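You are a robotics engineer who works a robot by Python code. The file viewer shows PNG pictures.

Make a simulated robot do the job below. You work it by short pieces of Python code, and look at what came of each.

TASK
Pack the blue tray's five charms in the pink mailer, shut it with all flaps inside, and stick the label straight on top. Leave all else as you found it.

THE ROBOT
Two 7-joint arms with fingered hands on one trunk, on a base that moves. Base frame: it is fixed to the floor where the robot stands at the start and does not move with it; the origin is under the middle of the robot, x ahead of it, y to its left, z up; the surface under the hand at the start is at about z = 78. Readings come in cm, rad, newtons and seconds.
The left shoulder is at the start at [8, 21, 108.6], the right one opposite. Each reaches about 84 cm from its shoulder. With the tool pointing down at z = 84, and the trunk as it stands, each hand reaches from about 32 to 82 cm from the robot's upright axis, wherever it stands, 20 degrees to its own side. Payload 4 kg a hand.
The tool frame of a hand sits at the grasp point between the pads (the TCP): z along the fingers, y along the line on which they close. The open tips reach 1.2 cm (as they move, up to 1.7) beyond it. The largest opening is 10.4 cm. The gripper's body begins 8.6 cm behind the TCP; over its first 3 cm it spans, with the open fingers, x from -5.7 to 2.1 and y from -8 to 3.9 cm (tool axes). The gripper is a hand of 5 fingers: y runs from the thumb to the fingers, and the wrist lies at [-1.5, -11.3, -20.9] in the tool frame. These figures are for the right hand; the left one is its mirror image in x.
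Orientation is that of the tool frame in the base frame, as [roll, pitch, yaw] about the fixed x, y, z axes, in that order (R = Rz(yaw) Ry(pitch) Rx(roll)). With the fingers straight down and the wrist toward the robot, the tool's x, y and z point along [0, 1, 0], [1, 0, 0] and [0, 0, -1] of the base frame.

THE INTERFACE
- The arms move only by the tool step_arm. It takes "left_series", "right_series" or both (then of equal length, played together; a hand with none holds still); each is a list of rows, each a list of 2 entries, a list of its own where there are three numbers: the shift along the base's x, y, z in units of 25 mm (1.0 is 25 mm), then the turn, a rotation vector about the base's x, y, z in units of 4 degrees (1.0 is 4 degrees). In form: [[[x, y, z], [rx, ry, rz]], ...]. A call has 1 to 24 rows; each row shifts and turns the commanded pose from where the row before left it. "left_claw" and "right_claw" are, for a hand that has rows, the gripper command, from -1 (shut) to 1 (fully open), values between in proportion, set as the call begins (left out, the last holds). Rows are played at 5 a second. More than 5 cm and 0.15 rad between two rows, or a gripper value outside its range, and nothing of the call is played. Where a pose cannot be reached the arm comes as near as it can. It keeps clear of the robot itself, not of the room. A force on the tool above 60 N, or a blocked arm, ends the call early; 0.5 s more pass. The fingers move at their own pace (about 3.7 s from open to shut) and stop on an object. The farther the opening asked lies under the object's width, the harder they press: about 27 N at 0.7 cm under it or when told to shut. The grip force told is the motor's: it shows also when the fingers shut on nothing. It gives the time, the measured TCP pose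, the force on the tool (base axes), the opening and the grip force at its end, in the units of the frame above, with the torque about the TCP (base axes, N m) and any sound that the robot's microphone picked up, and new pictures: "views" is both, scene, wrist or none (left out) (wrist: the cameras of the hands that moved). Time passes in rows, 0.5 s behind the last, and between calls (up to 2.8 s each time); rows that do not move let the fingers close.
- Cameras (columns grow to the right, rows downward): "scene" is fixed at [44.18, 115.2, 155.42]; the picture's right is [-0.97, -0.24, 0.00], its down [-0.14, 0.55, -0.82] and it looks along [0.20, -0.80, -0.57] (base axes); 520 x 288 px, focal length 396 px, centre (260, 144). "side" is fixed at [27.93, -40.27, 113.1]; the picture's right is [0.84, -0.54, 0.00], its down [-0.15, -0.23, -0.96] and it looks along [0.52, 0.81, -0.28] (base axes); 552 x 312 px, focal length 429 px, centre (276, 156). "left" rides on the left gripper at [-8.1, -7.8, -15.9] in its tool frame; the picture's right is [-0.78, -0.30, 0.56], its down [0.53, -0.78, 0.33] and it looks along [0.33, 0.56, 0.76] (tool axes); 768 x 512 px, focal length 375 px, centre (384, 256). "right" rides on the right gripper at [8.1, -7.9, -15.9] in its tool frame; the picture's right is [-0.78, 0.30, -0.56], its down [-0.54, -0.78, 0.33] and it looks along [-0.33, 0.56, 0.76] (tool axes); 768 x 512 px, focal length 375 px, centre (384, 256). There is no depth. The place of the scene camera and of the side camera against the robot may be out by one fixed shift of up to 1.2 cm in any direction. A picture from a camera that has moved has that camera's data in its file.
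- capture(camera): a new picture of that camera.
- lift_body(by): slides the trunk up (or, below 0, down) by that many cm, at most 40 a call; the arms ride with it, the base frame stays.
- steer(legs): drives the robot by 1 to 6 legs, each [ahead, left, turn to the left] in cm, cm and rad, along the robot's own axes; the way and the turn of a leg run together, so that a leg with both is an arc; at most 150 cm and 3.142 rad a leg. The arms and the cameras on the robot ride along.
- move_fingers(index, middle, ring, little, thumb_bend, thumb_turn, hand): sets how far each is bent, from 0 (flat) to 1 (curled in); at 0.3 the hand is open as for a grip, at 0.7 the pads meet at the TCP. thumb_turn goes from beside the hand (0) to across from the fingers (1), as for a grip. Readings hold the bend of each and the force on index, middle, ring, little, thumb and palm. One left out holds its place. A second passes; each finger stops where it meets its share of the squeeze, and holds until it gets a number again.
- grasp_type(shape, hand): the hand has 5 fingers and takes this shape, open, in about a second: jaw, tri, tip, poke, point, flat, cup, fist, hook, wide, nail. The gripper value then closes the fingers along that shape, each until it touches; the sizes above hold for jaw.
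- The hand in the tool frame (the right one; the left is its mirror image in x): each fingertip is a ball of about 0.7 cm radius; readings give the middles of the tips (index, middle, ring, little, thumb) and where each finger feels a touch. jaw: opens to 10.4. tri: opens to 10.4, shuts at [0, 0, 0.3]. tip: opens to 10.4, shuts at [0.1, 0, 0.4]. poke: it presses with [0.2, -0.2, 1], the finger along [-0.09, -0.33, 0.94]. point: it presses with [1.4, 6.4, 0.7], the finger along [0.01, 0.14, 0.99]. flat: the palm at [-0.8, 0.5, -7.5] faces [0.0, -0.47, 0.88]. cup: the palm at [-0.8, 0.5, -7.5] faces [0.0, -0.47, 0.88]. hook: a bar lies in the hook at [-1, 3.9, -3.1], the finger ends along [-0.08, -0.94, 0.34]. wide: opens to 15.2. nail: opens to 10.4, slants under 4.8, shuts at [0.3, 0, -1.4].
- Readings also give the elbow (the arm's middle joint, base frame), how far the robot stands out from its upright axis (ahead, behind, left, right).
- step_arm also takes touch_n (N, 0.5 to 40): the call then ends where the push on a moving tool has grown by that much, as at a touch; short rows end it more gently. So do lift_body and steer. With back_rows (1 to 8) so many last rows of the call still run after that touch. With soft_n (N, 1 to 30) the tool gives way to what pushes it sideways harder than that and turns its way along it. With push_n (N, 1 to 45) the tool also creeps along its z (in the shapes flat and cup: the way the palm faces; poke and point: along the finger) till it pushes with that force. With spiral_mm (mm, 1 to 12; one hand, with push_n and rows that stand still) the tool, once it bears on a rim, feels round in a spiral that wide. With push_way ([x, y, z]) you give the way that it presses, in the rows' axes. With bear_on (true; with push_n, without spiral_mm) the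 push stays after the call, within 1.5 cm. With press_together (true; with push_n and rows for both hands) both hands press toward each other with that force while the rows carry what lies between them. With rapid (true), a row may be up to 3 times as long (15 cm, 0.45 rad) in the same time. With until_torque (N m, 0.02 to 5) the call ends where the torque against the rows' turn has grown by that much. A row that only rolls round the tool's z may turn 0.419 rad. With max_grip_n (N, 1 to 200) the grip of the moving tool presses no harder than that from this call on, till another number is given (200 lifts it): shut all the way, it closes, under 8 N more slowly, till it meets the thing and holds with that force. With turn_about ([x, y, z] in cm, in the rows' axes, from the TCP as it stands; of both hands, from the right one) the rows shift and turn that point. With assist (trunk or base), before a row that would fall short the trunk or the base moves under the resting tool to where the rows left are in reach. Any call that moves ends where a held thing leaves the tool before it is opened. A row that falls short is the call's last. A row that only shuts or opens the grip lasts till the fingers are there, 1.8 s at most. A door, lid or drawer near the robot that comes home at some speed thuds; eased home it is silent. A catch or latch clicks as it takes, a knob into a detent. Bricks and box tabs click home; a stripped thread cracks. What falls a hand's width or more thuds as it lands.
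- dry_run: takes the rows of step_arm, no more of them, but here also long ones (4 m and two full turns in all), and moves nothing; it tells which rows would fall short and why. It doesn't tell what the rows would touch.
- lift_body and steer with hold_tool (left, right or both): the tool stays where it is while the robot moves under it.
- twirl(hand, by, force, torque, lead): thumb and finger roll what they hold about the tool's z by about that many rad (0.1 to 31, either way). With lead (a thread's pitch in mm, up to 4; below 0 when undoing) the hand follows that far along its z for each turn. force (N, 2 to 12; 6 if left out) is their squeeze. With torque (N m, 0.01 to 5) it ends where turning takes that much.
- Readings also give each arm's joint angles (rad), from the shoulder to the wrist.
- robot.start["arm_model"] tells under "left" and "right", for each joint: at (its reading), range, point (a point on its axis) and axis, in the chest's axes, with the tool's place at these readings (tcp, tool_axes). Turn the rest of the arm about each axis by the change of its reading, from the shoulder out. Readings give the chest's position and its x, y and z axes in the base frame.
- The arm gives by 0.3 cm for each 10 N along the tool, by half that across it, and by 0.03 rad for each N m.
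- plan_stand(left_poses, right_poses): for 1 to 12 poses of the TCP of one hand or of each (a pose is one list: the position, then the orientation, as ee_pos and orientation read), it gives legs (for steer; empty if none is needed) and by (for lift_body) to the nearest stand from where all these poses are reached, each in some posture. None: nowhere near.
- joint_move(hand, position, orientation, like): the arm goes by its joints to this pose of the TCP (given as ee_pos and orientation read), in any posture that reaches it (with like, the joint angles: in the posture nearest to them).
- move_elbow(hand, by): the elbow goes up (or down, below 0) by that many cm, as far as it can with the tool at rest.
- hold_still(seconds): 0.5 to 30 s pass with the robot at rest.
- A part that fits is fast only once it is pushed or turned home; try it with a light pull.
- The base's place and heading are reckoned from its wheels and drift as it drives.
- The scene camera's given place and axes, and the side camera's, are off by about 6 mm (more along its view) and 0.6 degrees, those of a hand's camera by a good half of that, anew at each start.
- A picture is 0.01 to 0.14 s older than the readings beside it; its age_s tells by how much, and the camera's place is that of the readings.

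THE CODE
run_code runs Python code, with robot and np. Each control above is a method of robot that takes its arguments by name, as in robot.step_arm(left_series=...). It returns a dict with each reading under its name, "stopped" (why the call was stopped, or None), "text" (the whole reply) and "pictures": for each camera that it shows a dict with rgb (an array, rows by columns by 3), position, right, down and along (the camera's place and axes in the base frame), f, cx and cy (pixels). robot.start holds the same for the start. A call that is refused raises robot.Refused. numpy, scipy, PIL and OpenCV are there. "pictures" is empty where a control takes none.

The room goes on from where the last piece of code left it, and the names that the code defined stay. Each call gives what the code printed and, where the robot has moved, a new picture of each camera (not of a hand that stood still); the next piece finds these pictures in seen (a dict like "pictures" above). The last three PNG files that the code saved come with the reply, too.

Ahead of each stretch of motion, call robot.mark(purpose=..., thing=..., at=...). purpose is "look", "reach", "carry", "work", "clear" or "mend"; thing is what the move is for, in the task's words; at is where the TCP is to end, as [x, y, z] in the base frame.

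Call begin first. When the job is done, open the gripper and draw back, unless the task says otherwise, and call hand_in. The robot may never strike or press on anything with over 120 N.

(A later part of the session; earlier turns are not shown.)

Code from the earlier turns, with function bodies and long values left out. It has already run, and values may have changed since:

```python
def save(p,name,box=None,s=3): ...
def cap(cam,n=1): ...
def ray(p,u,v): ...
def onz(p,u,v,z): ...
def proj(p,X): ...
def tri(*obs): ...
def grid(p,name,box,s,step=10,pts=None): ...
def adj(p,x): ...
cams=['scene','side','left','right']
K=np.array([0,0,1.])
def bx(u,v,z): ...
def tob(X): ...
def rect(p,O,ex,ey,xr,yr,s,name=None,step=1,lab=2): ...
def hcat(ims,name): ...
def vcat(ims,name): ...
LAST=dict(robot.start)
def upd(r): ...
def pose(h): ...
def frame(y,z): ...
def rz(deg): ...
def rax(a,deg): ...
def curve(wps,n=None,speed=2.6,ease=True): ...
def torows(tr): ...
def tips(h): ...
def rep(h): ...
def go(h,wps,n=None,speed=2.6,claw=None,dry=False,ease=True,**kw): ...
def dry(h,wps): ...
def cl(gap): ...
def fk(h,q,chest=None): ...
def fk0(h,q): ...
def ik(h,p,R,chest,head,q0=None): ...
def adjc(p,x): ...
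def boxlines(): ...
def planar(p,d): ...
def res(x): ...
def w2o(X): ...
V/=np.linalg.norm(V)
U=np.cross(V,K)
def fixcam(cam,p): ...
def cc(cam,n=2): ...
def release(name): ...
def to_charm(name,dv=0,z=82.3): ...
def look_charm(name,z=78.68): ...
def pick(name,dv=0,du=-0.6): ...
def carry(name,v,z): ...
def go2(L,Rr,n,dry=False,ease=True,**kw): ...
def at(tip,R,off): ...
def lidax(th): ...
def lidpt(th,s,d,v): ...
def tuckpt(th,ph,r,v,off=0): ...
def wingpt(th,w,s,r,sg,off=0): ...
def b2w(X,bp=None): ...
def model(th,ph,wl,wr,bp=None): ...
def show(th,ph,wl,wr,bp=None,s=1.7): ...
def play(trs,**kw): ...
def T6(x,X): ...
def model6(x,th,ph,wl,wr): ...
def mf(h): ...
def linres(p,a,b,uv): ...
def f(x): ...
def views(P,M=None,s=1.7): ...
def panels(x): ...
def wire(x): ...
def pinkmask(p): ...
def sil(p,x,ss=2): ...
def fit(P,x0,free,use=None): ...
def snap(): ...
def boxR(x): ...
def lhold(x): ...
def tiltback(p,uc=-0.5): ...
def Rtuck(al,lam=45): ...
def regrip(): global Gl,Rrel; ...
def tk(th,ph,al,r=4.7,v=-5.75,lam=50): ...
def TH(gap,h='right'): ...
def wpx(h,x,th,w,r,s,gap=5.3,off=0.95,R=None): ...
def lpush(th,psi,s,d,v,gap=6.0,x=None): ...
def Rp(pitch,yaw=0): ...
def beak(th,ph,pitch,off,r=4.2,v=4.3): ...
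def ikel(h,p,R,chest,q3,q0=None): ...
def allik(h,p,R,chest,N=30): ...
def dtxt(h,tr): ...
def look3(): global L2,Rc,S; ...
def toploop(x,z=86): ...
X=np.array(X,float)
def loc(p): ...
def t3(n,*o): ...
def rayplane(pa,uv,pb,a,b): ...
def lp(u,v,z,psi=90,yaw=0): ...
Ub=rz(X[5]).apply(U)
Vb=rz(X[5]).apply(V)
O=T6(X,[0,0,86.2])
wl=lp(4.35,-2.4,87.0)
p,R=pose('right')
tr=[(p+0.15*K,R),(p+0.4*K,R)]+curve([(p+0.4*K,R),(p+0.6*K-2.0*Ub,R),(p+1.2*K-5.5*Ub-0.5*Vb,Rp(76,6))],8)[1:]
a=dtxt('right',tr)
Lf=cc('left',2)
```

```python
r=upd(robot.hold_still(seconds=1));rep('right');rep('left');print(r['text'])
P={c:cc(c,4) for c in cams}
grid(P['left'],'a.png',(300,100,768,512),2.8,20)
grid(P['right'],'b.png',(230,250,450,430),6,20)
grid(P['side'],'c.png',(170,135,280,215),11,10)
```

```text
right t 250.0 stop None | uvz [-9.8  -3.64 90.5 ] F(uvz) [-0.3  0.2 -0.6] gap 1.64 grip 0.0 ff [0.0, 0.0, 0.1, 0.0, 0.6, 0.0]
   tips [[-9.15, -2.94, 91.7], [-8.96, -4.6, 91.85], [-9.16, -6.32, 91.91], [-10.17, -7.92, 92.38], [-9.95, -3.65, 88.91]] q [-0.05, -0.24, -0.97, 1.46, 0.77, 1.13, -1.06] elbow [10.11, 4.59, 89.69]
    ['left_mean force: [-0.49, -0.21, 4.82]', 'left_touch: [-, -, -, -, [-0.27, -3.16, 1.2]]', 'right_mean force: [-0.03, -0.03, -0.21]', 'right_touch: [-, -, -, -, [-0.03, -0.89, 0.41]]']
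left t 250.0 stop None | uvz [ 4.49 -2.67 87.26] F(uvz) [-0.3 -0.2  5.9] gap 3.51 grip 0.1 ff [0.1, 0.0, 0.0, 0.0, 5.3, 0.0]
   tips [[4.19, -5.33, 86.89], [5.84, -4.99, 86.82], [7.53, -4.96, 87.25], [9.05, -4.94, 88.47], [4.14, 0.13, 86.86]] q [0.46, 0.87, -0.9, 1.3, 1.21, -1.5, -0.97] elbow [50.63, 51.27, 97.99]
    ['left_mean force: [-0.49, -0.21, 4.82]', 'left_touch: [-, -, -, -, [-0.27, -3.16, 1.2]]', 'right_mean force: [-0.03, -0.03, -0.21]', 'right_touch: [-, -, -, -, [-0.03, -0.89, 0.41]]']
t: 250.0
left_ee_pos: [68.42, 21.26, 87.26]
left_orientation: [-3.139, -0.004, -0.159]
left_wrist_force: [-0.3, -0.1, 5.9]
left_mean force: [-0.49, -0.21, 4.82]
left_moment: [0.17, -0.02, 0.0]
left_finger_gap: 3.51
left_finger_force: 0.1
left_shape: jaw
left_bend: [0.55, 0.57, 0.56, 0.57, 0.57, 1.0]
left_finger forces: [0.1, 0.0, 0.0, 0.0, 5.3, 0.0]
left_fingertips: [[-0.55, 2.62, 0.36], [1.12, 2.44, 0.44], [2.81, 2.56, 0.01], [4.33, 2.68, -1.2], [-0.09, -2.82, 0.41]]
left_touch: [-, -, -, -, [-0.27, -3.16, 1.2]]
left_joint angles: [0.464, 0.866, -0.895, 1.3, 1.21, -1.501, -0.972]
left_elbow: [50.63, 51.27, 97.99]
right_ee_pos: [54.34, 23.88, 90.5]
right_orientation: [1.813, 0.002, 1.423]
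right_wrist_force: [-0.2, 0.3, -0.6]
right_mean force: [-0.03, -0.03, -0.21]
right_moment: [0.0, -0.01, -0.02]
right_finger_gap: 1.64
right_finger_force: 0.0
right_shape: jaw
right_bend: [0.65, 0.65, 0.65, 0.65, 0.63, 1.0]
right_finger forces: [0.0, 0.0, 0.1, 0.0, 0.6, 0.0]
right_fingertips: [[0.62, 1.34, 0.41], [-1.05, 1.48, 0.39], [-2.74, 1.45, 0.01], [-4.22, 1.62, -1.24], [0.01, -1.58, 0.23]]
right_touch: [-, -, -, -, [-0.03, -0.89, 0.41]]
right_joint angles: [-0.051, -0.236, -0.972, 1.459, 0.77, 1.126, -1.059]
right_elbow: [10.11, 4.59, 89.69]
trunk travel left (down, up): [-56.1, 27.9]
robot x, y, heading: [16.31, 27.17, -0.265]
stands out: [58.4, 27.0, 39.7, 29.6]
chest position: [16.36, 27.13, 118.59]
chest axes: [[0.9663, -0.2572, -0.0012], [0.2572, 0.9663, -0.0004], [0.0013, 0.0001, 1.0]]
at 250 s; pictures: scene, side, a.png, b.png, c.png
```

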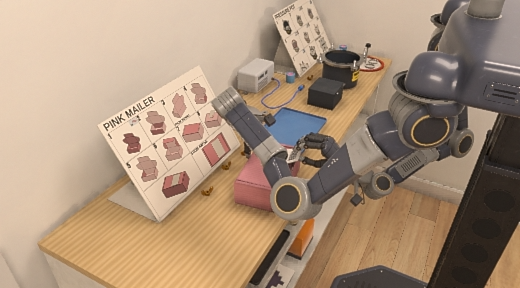

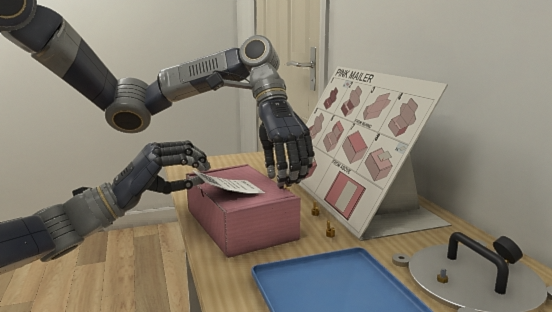

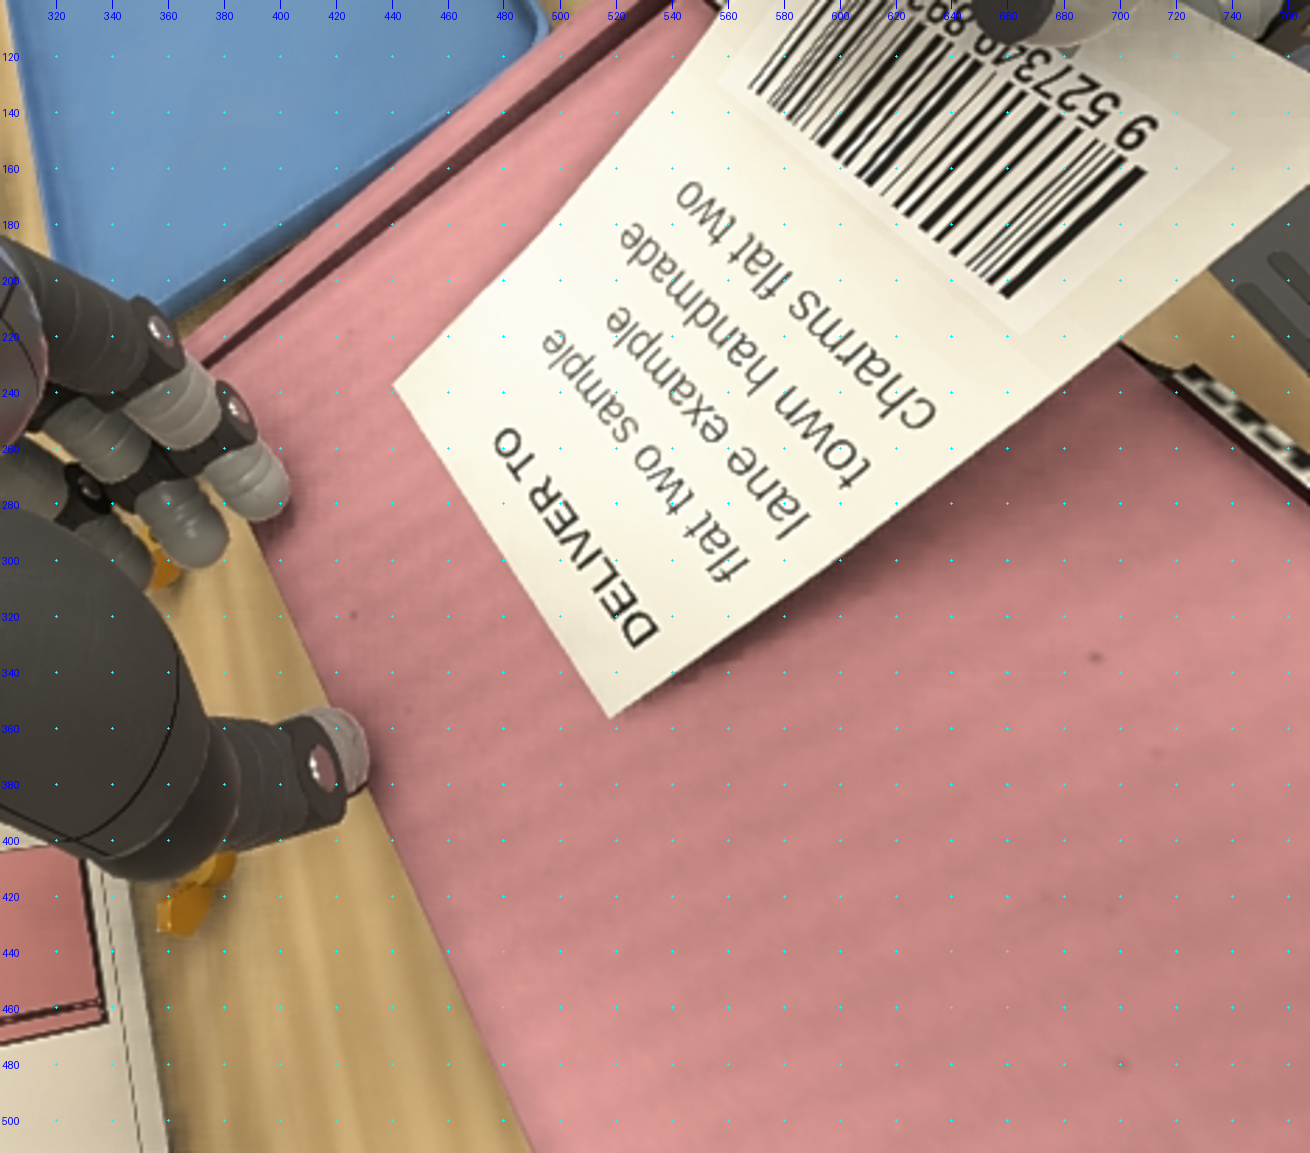

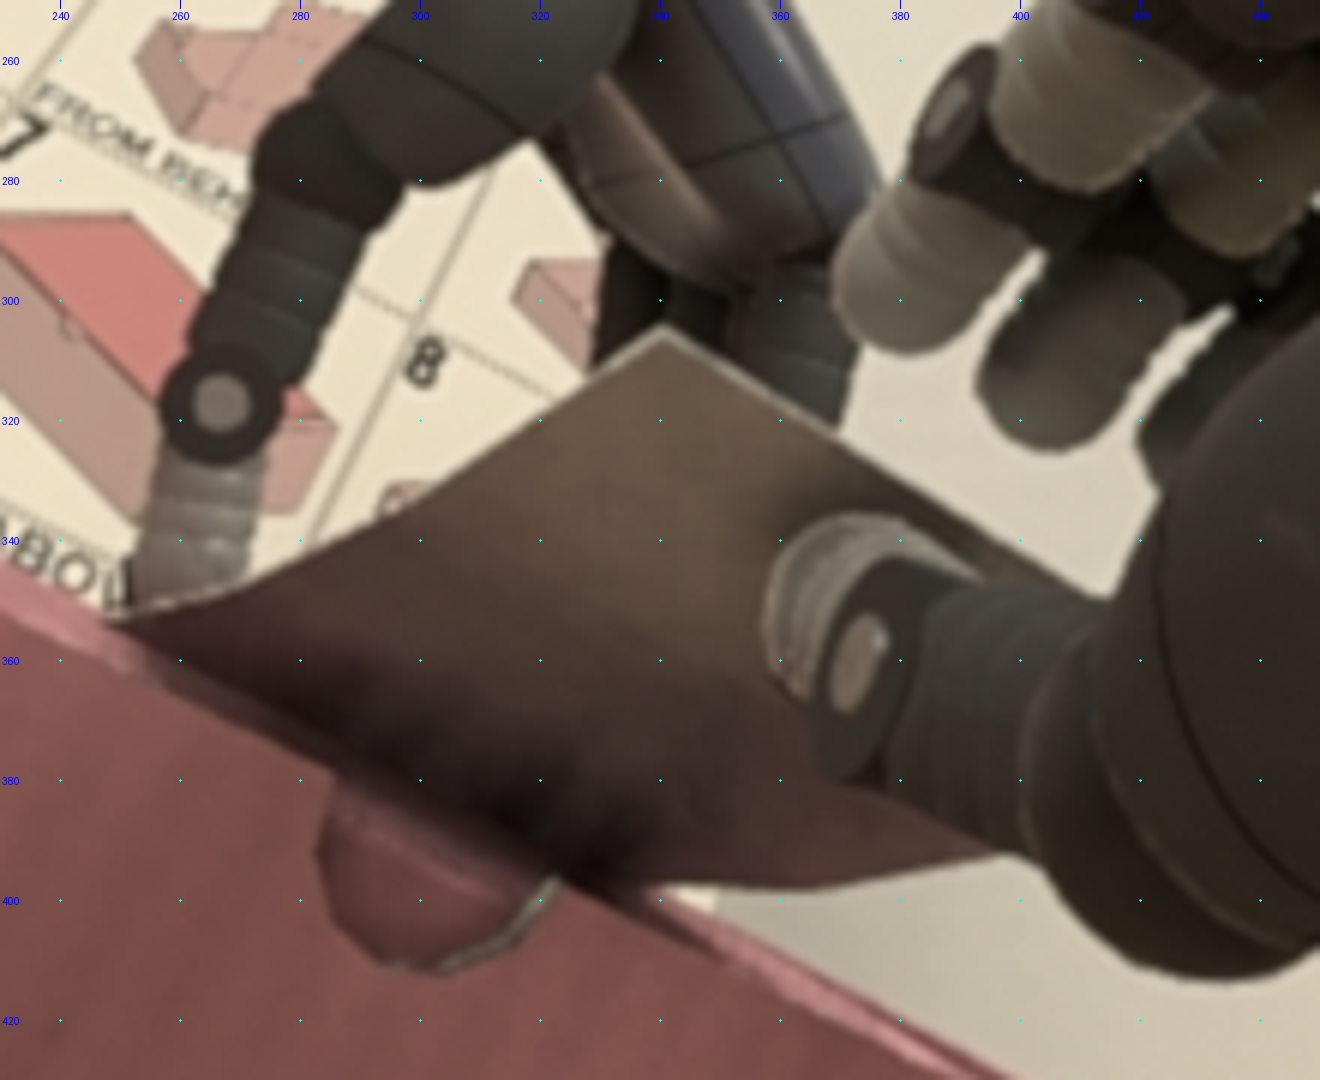

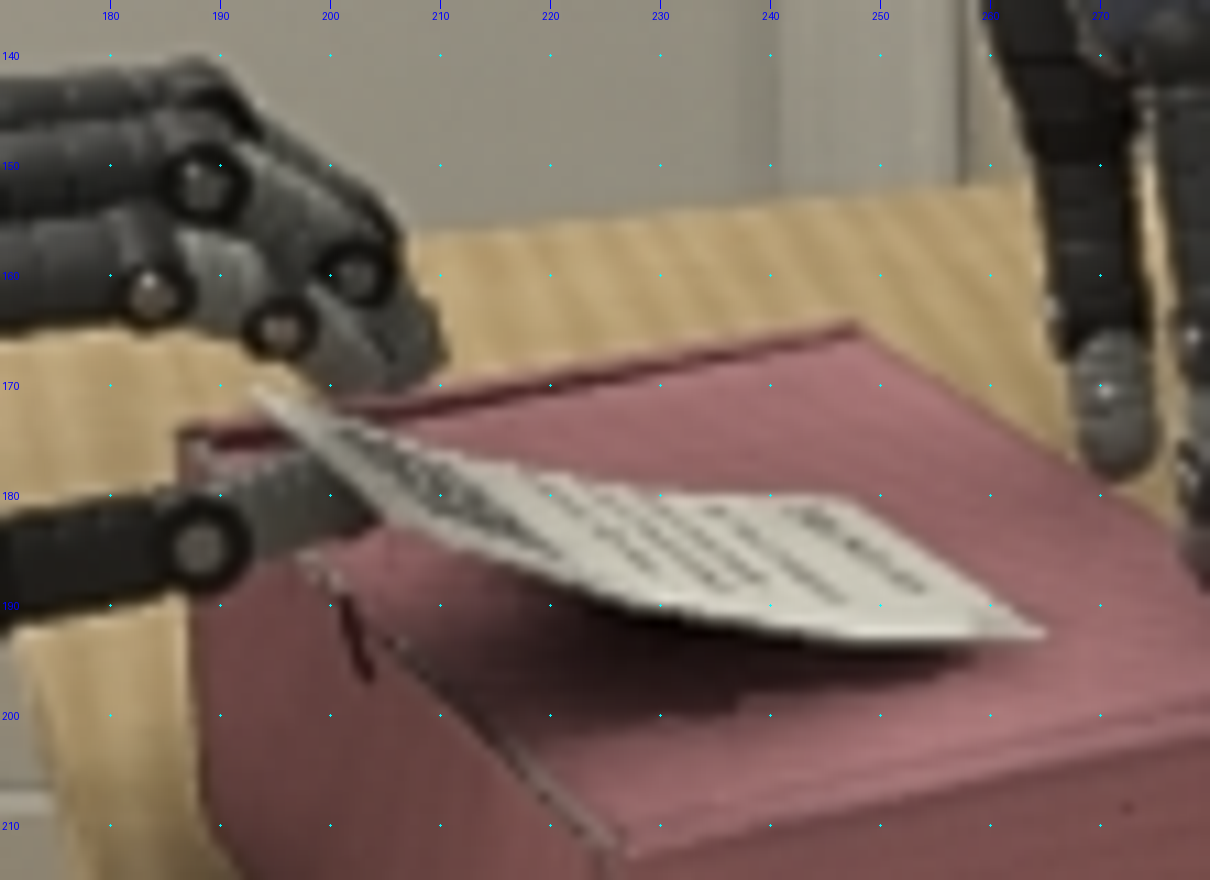

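```python
X[0],X[1],X[5]=-2.63,-0.72,9.0
Ub=rz(X[5]).apply(U);Vb=rz(X[5]).apply(V);O=T6(X,[0,0,86.2])
p,R=pose('right');pl,Rl=pose('left')
wr=(T6(X,[-4.35,-1.65,91.5]),Rp(82,4.5))
trR=[(p,R)]*6+curve([(p,R),(p+1.4*K+0.6*Ub,Rp(81,5.5)),wr],9)[1:]
wl=lp(3.0,-2.3,91.0)
trL=[(pl,Rl)]*8+curve([(pl,Rl),(pl+2.8*K-0.3*Ub,Rl),wl],10)[1:]
trR+=[trR[-1]]*(len(trL)-len(trR))
a=dtxt('right',trR);b=dtxt('left',trL);print(a,b)
robot.mark(purpose='mend',thing='label',at=list(wr[0]))
r=upd(robot.step_arm(right_series=[[[0,0,0],[0,0,0]]]*4,right_claw=-1,max_grip_n=8));rep('right')
if LAST['right_finger_gap']<0.3 and LAST['right_finger forces'][4]>2:
    trR=trR[6:];trL=trL[6:]
    r=play({'left':trL,'right':trR})
P={c:cc(c,3) for c in cams};views(P,[toploop(X),toploop(X,78.15)])
rect(P['left'],O,Vb,Ub,(8,-11),(8.5,-8),55,'a.png')
```

```text
every row is in reach every row is in reach
right t 252.4 stop None | uvz [-9.81 -3.64 90.5 ] F(uvz) [-0.3 -0.4  0.5] gap 0.19 grip 8.5 ff [3.5, 1.4, 0.1, 0.1, 4.2, 0.0]
   tips [[-9.57, -3.07, 90.73], [-9.34, -4.69, 90.63], [-9.52, -6.5, 90.45], [-10.42, -8.08, 90.97], [-9.84, -3.53, 89.59]] q [-0.05, -0.24, -0.97, 1.46, 0.77, 1.13, -1.06] elbow [10.11, 4.59, 89.69]
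    ['left_mean force: [0.02, 0.37, 4.57]', 'left_touch: [-, -, -, -, [-0.47, -2.86, 1.18]]', 'right_mean force: [0.01, -0.09, -0.08]', 'right_touch: [[0.47, -0.23, 0.29], [-1.19, -0.24, 0.23], -, -, [0.05, -0.34, 0.27]]', "right joints allow a turn about the tool's z of: [3.84, -4.189]"]
left t 255.2 stop None | uvz [ 0.64 -2.48 90.87] F(uvz) [ 0.6  0.2 -0.3] gap 3.48 grip 0.1 ff [0.0, 0.1, 0.1, 0.1, 0.0, 0.0]
   tips [[0.5, -5.09, 90.51], [2.14, -4.72, 90.44], [3.82, -4.57, 90.87], [5.34, -4.44, 92.08], [0.21, 0.04, 90.57]] q [0.55, 0.82, -0.91, 1.54, 1.19, -1.57, -0.78] elbow [49.06, 53.01, 97.61]
    ['right_touch: [[0.47, -0.16, 0.19], [-1.16, -0.2, 0.19], -, -, [0.14, -0.33, 0.31]]', "left joints allow a turn about the tool's z of: [2.443, -1.92]", "right joints allow a turn about the tool's z of: [4.014, -4.363]"]
right t 255.2 stop None | uvz [-6.61 -2.86 91.43] F(uvz) [-0.4 -0.2 -0.9] gap 0.04 grip 7.5 ff [4.6, 1.3, 0.0, 0.0, 5.1, 0.0]
   tips [[-6.34, -2.22, 91.73], [-6.19, -3.92, 91.6], [-6.39, -5.72, 91.38], [-7.37, -7.29, 91.79], [-6.48, -2.74, 90.56]] q [-0.02, -0.04, -1.09, 1.34, 0.88, 1.26, -1.07] elbow [15.93, 3.83, 89.1]
    ['right_touch: [[0.47, -0.16, 0.19], [-1.16, -0.2, 0.19], -, -, [0.14, -0.33, 0.31]]', "left joints allow a turn about the tool's z of: [2.443, -1.92]", "right joints allow a turn about the tool's z of: [4.014, -4.363]"]
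at 255 s; pictures: scene, right, left, side, b.png, c.png, a.png
```

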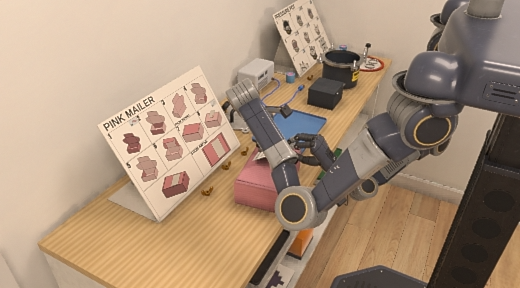

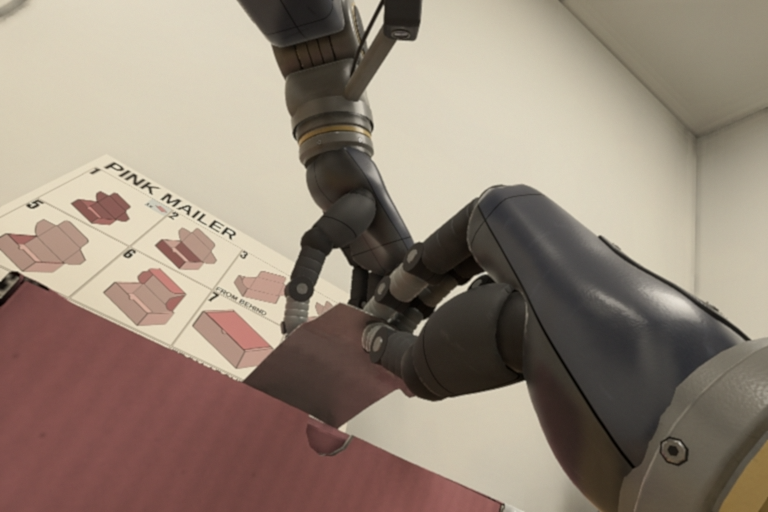

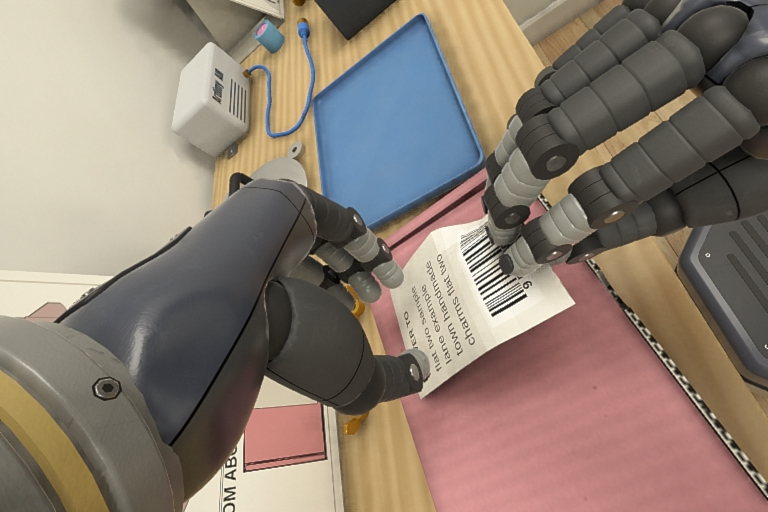

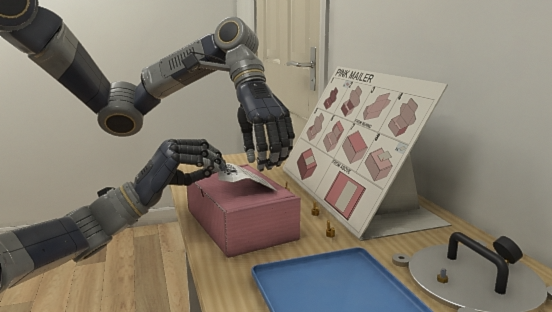

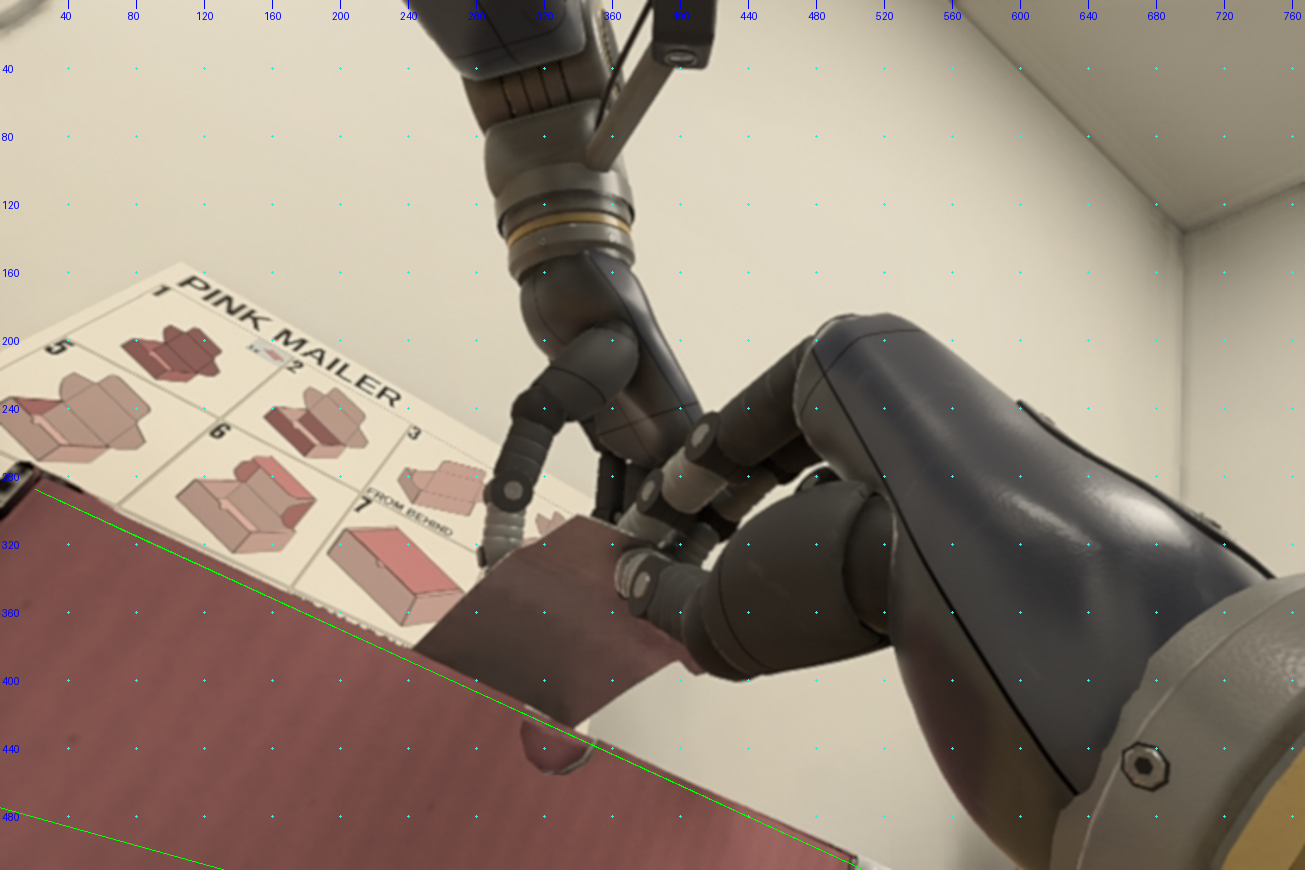

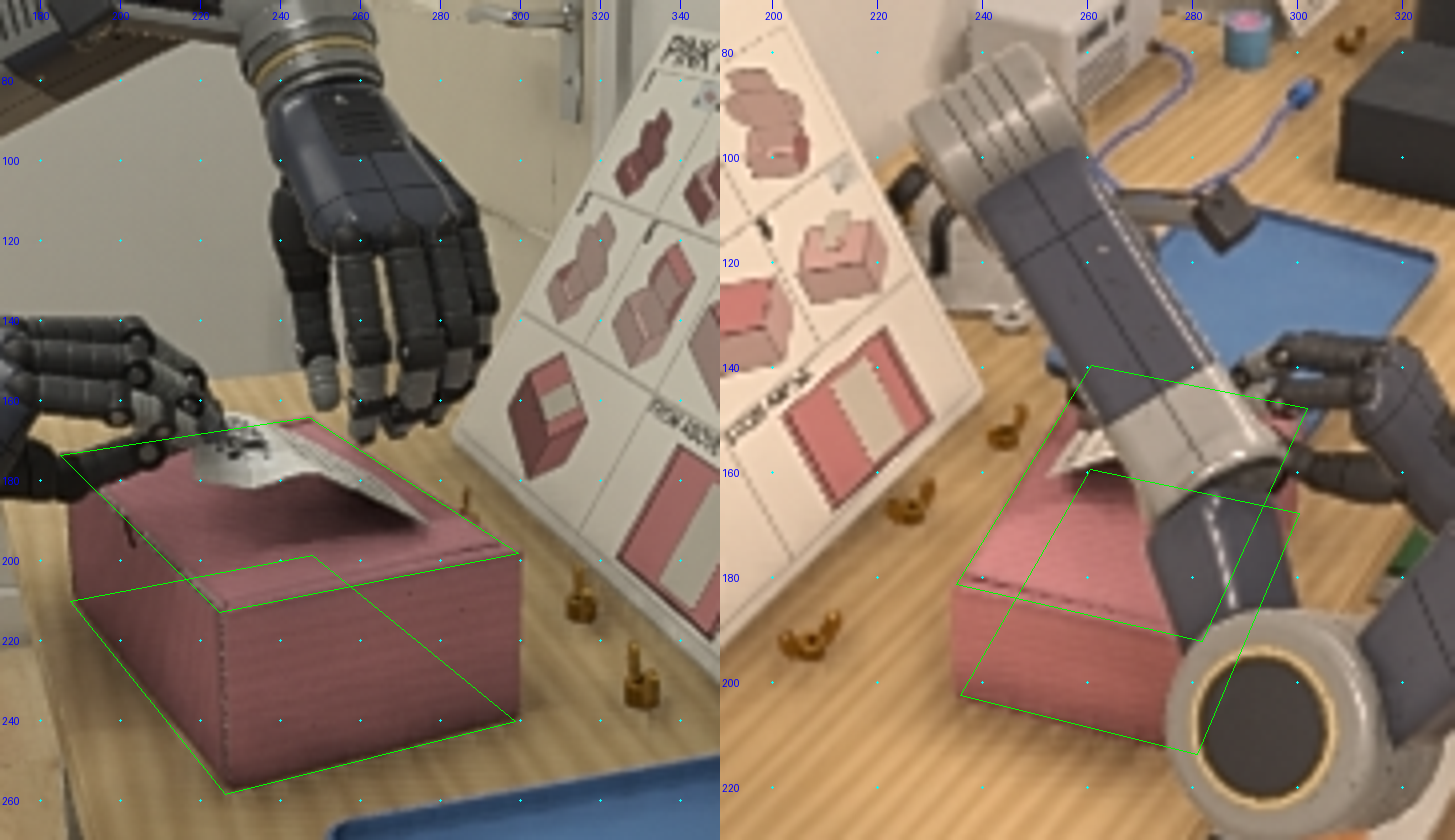

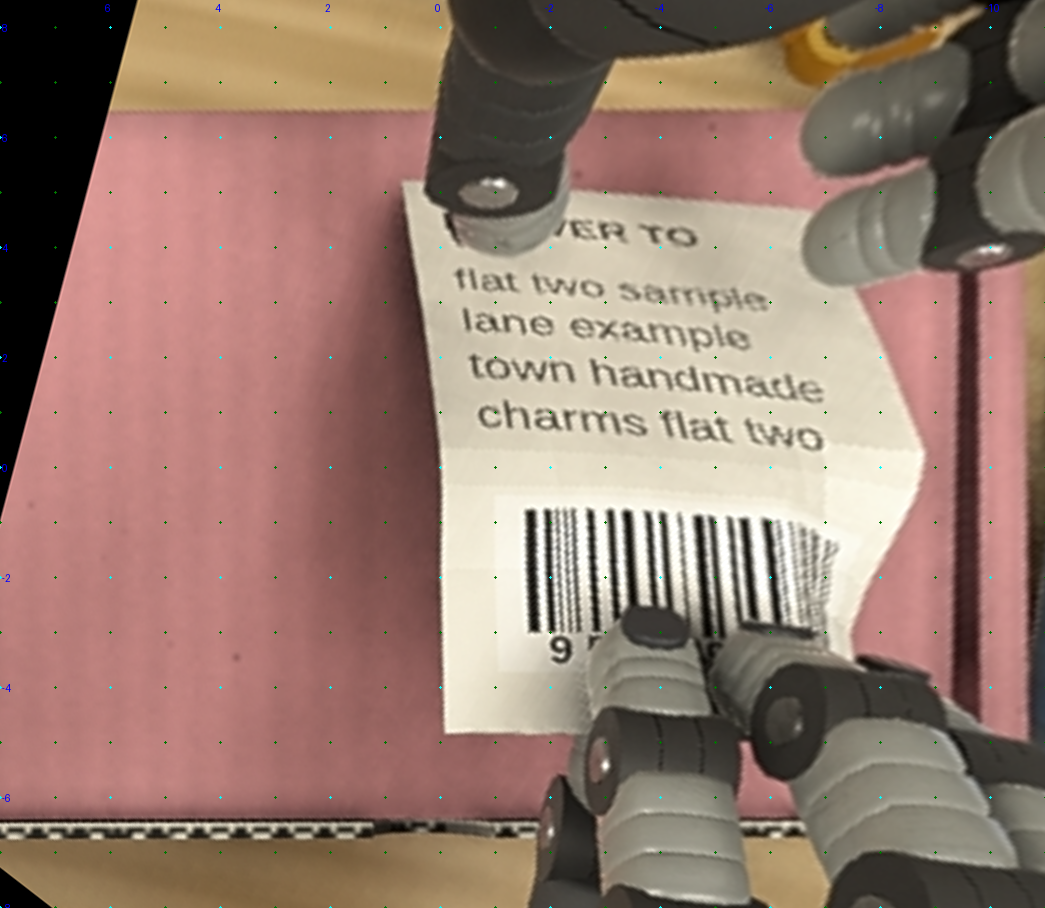

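```python
wr=(T6(X,[-4.25,-1.65,90.0]),Rp(88,8.7))
wl=lp(3.2,-2.4,89.4)
a=dtxt('right',[wr]);print(a)
robot.mark(purpose='mend',thing='label',at=list(wr[0]))
if a.startswith('every'): r=go2([wl],[wr],7)
Lf=cc('left',3);rect(Lf,O,Vb,Ub,(8,-11),(8.5,-8),55,'a.png');grid(cc('side',3),'c.png',(150,120,330,270),6,20)
```

```text
every row is in reach
left t 257.1 stop None | uvz [ 0.88 -2.55 89.43] F(uvz) [ 0.3  0.1 -0.2] gap 3.48 grip 0.0 ff [0.0, 0.0, 0.0, 0.0, 0.0, 0.1]
   tips [[0.73, -5.15, 89.06], [2.36, -4.78, 88.98], [4.05, -4.64, 89.4], [5.58, -4.52, 90.6], [0.45, -0.02, 89.14]] q [0.55, 0.81, -0.92, 1.51, 1.17, -1.55, -0.81] elbow [48.99, 52.59, 97.17]
    ['right_touch: [[0.54, -0.22, 0.27], [-1.09, -0.22, 0.17], -, -, [0.09, -0.33, 0.33]]', "left joints allow a turn about the tool's z of: [2.443, -2.094]", "right joints allow a turn about the tool's z of: [4.014, -1.396]"]
right t 257.1 stop None | uvz [-6.6 -3.1 89.8] F(uvz) [0.  0.  0.2] gap 0.04 grip 7.8 ff [4.5, 1.4, 0.1, 0.0, 5.1, 0.0]
   tips [[-6.4, -2.44, 90.13], [-6.12, -4.13, 90.0], [-6.17, -5.93, 89.74], [-7.08, -7.57, 90.03], [-6.39, -2.95, 88.95]] q [-0.01, -0.03, -1.05, 1.2, 0.71, 1.31, -0.86] elbow [16.12, 3.38, 88.75]
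    ['right_touch: [[0.54, -0.22, 0.27], [-1.09, -0.22, 0.17], -, -, [0.09, -0.33, 0.33]]', "left joints allow a turn about the tool's z of: [2.443, -2.094]", "right joints allow a turn about the tool's z of: [4.014, -1.396]"]
at 257 s; pictures: scene, right, left, side, a.png, c.png
```

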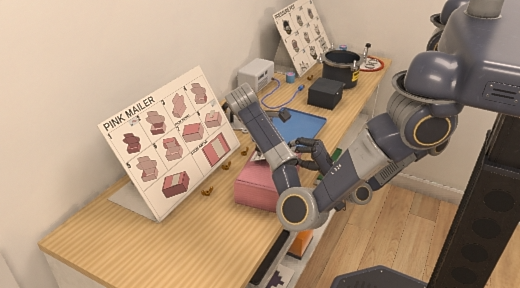

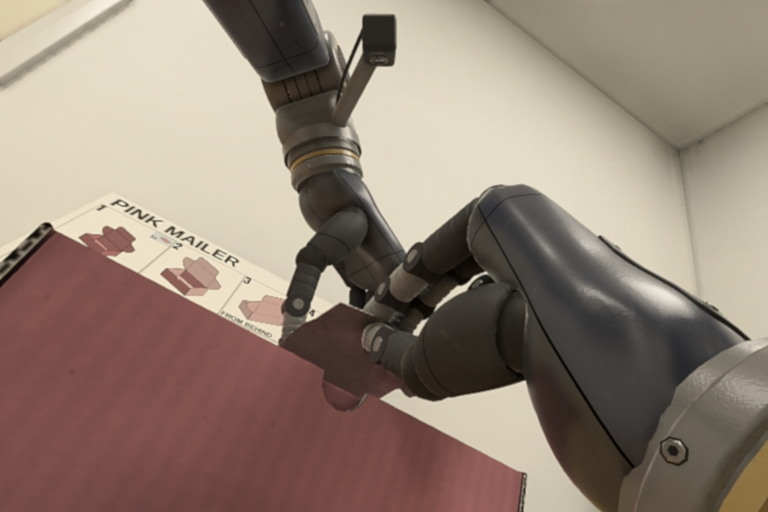

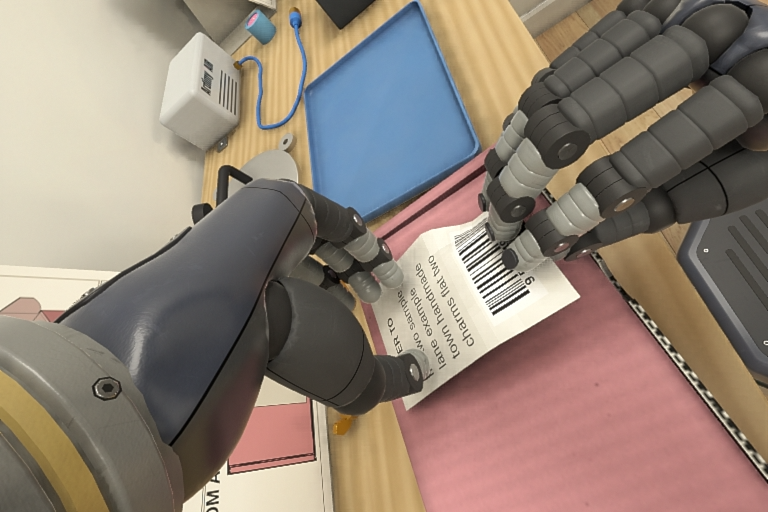

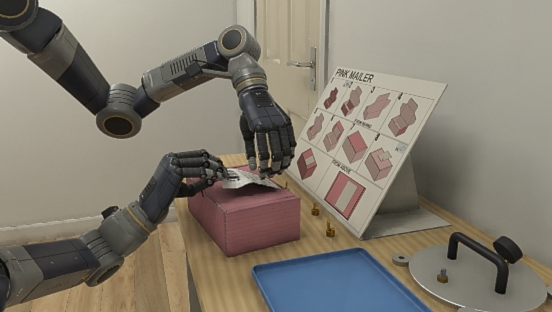

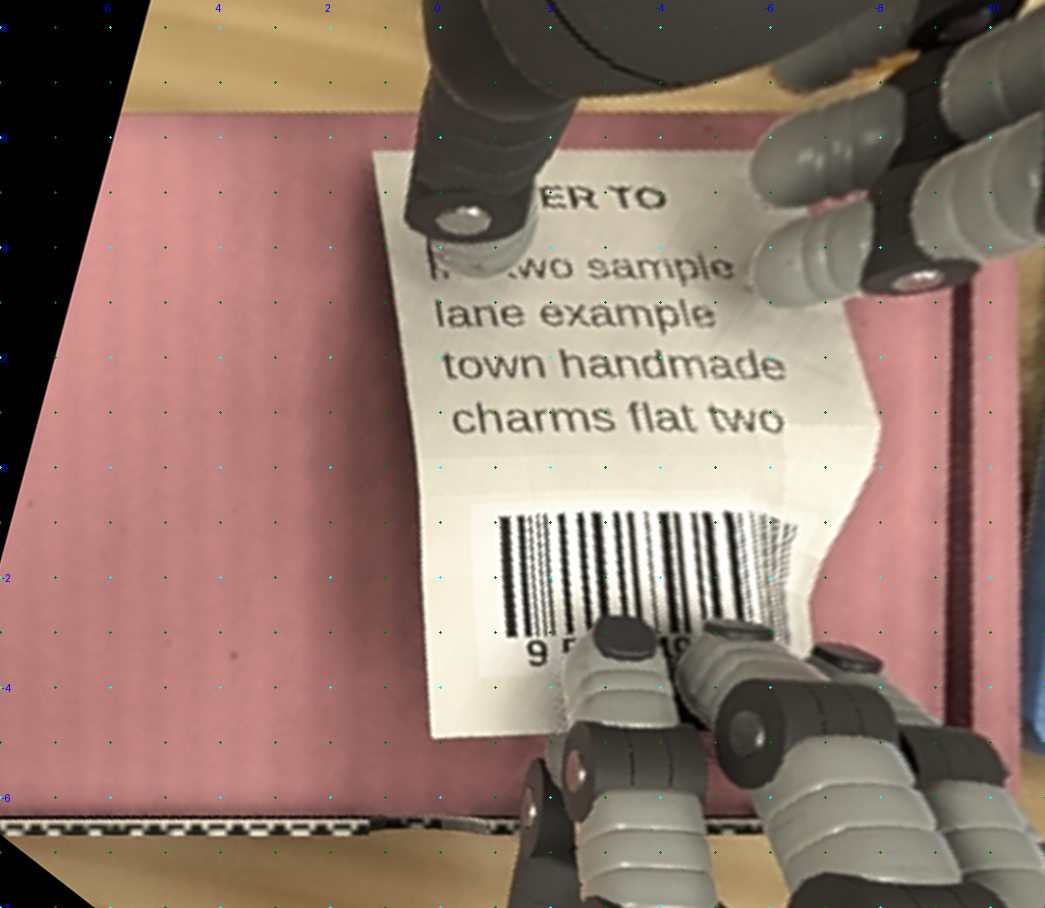

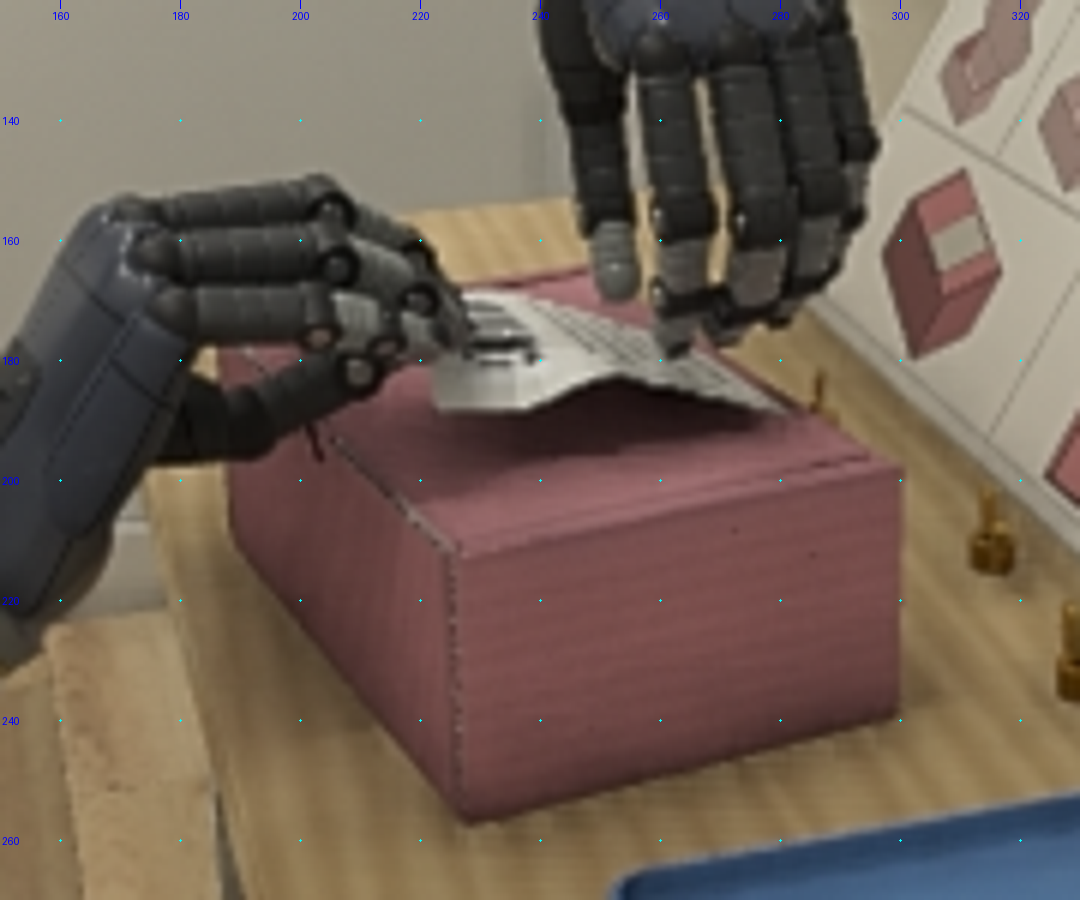

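```python
p,R=pose('right')
wl=lp(3.4,-2.4,86.7,91.5)
robot.mark(purpose='work',thing='label',at=list(wl[0]))
r=go2([lp(3.4,-2.4,87.8,91.5),wl],[(p-0.3*K+0.4*Ub,Rp(83,8.7))],11,touch_n=11)
Lf=cc('left',2);rect(Lf,O,Vb,Ub,(8,-11),(8.5,-8),50,'a.png');grid(cc('side',3),'c.png',(150,120,330,270),6,20)
```

```text
left t 260.0 stop stopped in row 11 (left hand): the force on the tool changed by as much as was asked; the commanded pose now lies on the row's line, as far along as the tool got | uvz [ 1.29 -2.64 87.19] F(uvz) [0.1 0.8 3.8] gap 3.41 grip 0.1 ff [2.3, 1.7, 0.0, 0.0, 0.1, 0.1]
   tips [[1.12, -5.07, 86.72], [2.79, -4.86, 86.7], [4.47, -4.72, 87.14], [5.99, -4.63, 88.36], [0.86, -0.11, 86.96]] q [0.54, 0.78, -0.94, 1.49, 1.13, -1.52, -0.84] elbow [47.91, 52.52, 96.73]
    ['left_touch: [[-1.0, 2.48, 1.25], [1.59, 2.23, 1.18], -, -, -]', 'right_touch: [[0.44, -0.24, 0.26], [-1.04, -0.27, 0.28], -, -, [-0.02, -0.34, 0.33]]', "left joints allow a turn about the tool's z of: [2.443, -2.094]", "right joints allow a turn about the tool's z of: [3.84, -1.396]"]
right t 260.0 stop stopped in row 11 (left hand): the force on the tool changed by as much as was asked; the commanded pose now lies on the row's line, as far along as the tool got | uvz [-6.25 -3.06 89.8 ] F(uvz) [-1.   0.2  0.1] gap 0.05 grip 6.8 ff [4.1, 0.9, 0.2, 0.0, 5.3, 0.0]
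   tips [[-5.91, -2.42, 90.0], [-5.67, -4.06, 90.18], [-5.83, -5.9, 89.74], [-6.71, -7.53, 90.12], [-6.16, -3.04, 88.88]] q [0.0, -0.06, -1.03, 1.27, 0.74, 1.21, -0.9] elbow [15.12, 3.76, 88.81]
    ['left_touch: [[-1.0, 2.48, 1.25], [1.59, 2.23, 1.18], -, -, -]', 'right_touch: [[0.44, -0.24, 0.26], [-1.04, -0.27, 0.28], -, -, [-0.02, -0.34, 0.33]]', "left joints allow a turn about the tool's z of: [2.443, -2.094]", "right joints allow a turn about the tool's z of: [3.84, -1.396]"]
at 260 s; pictures: scene, right, left, side, a.png, c.png
```

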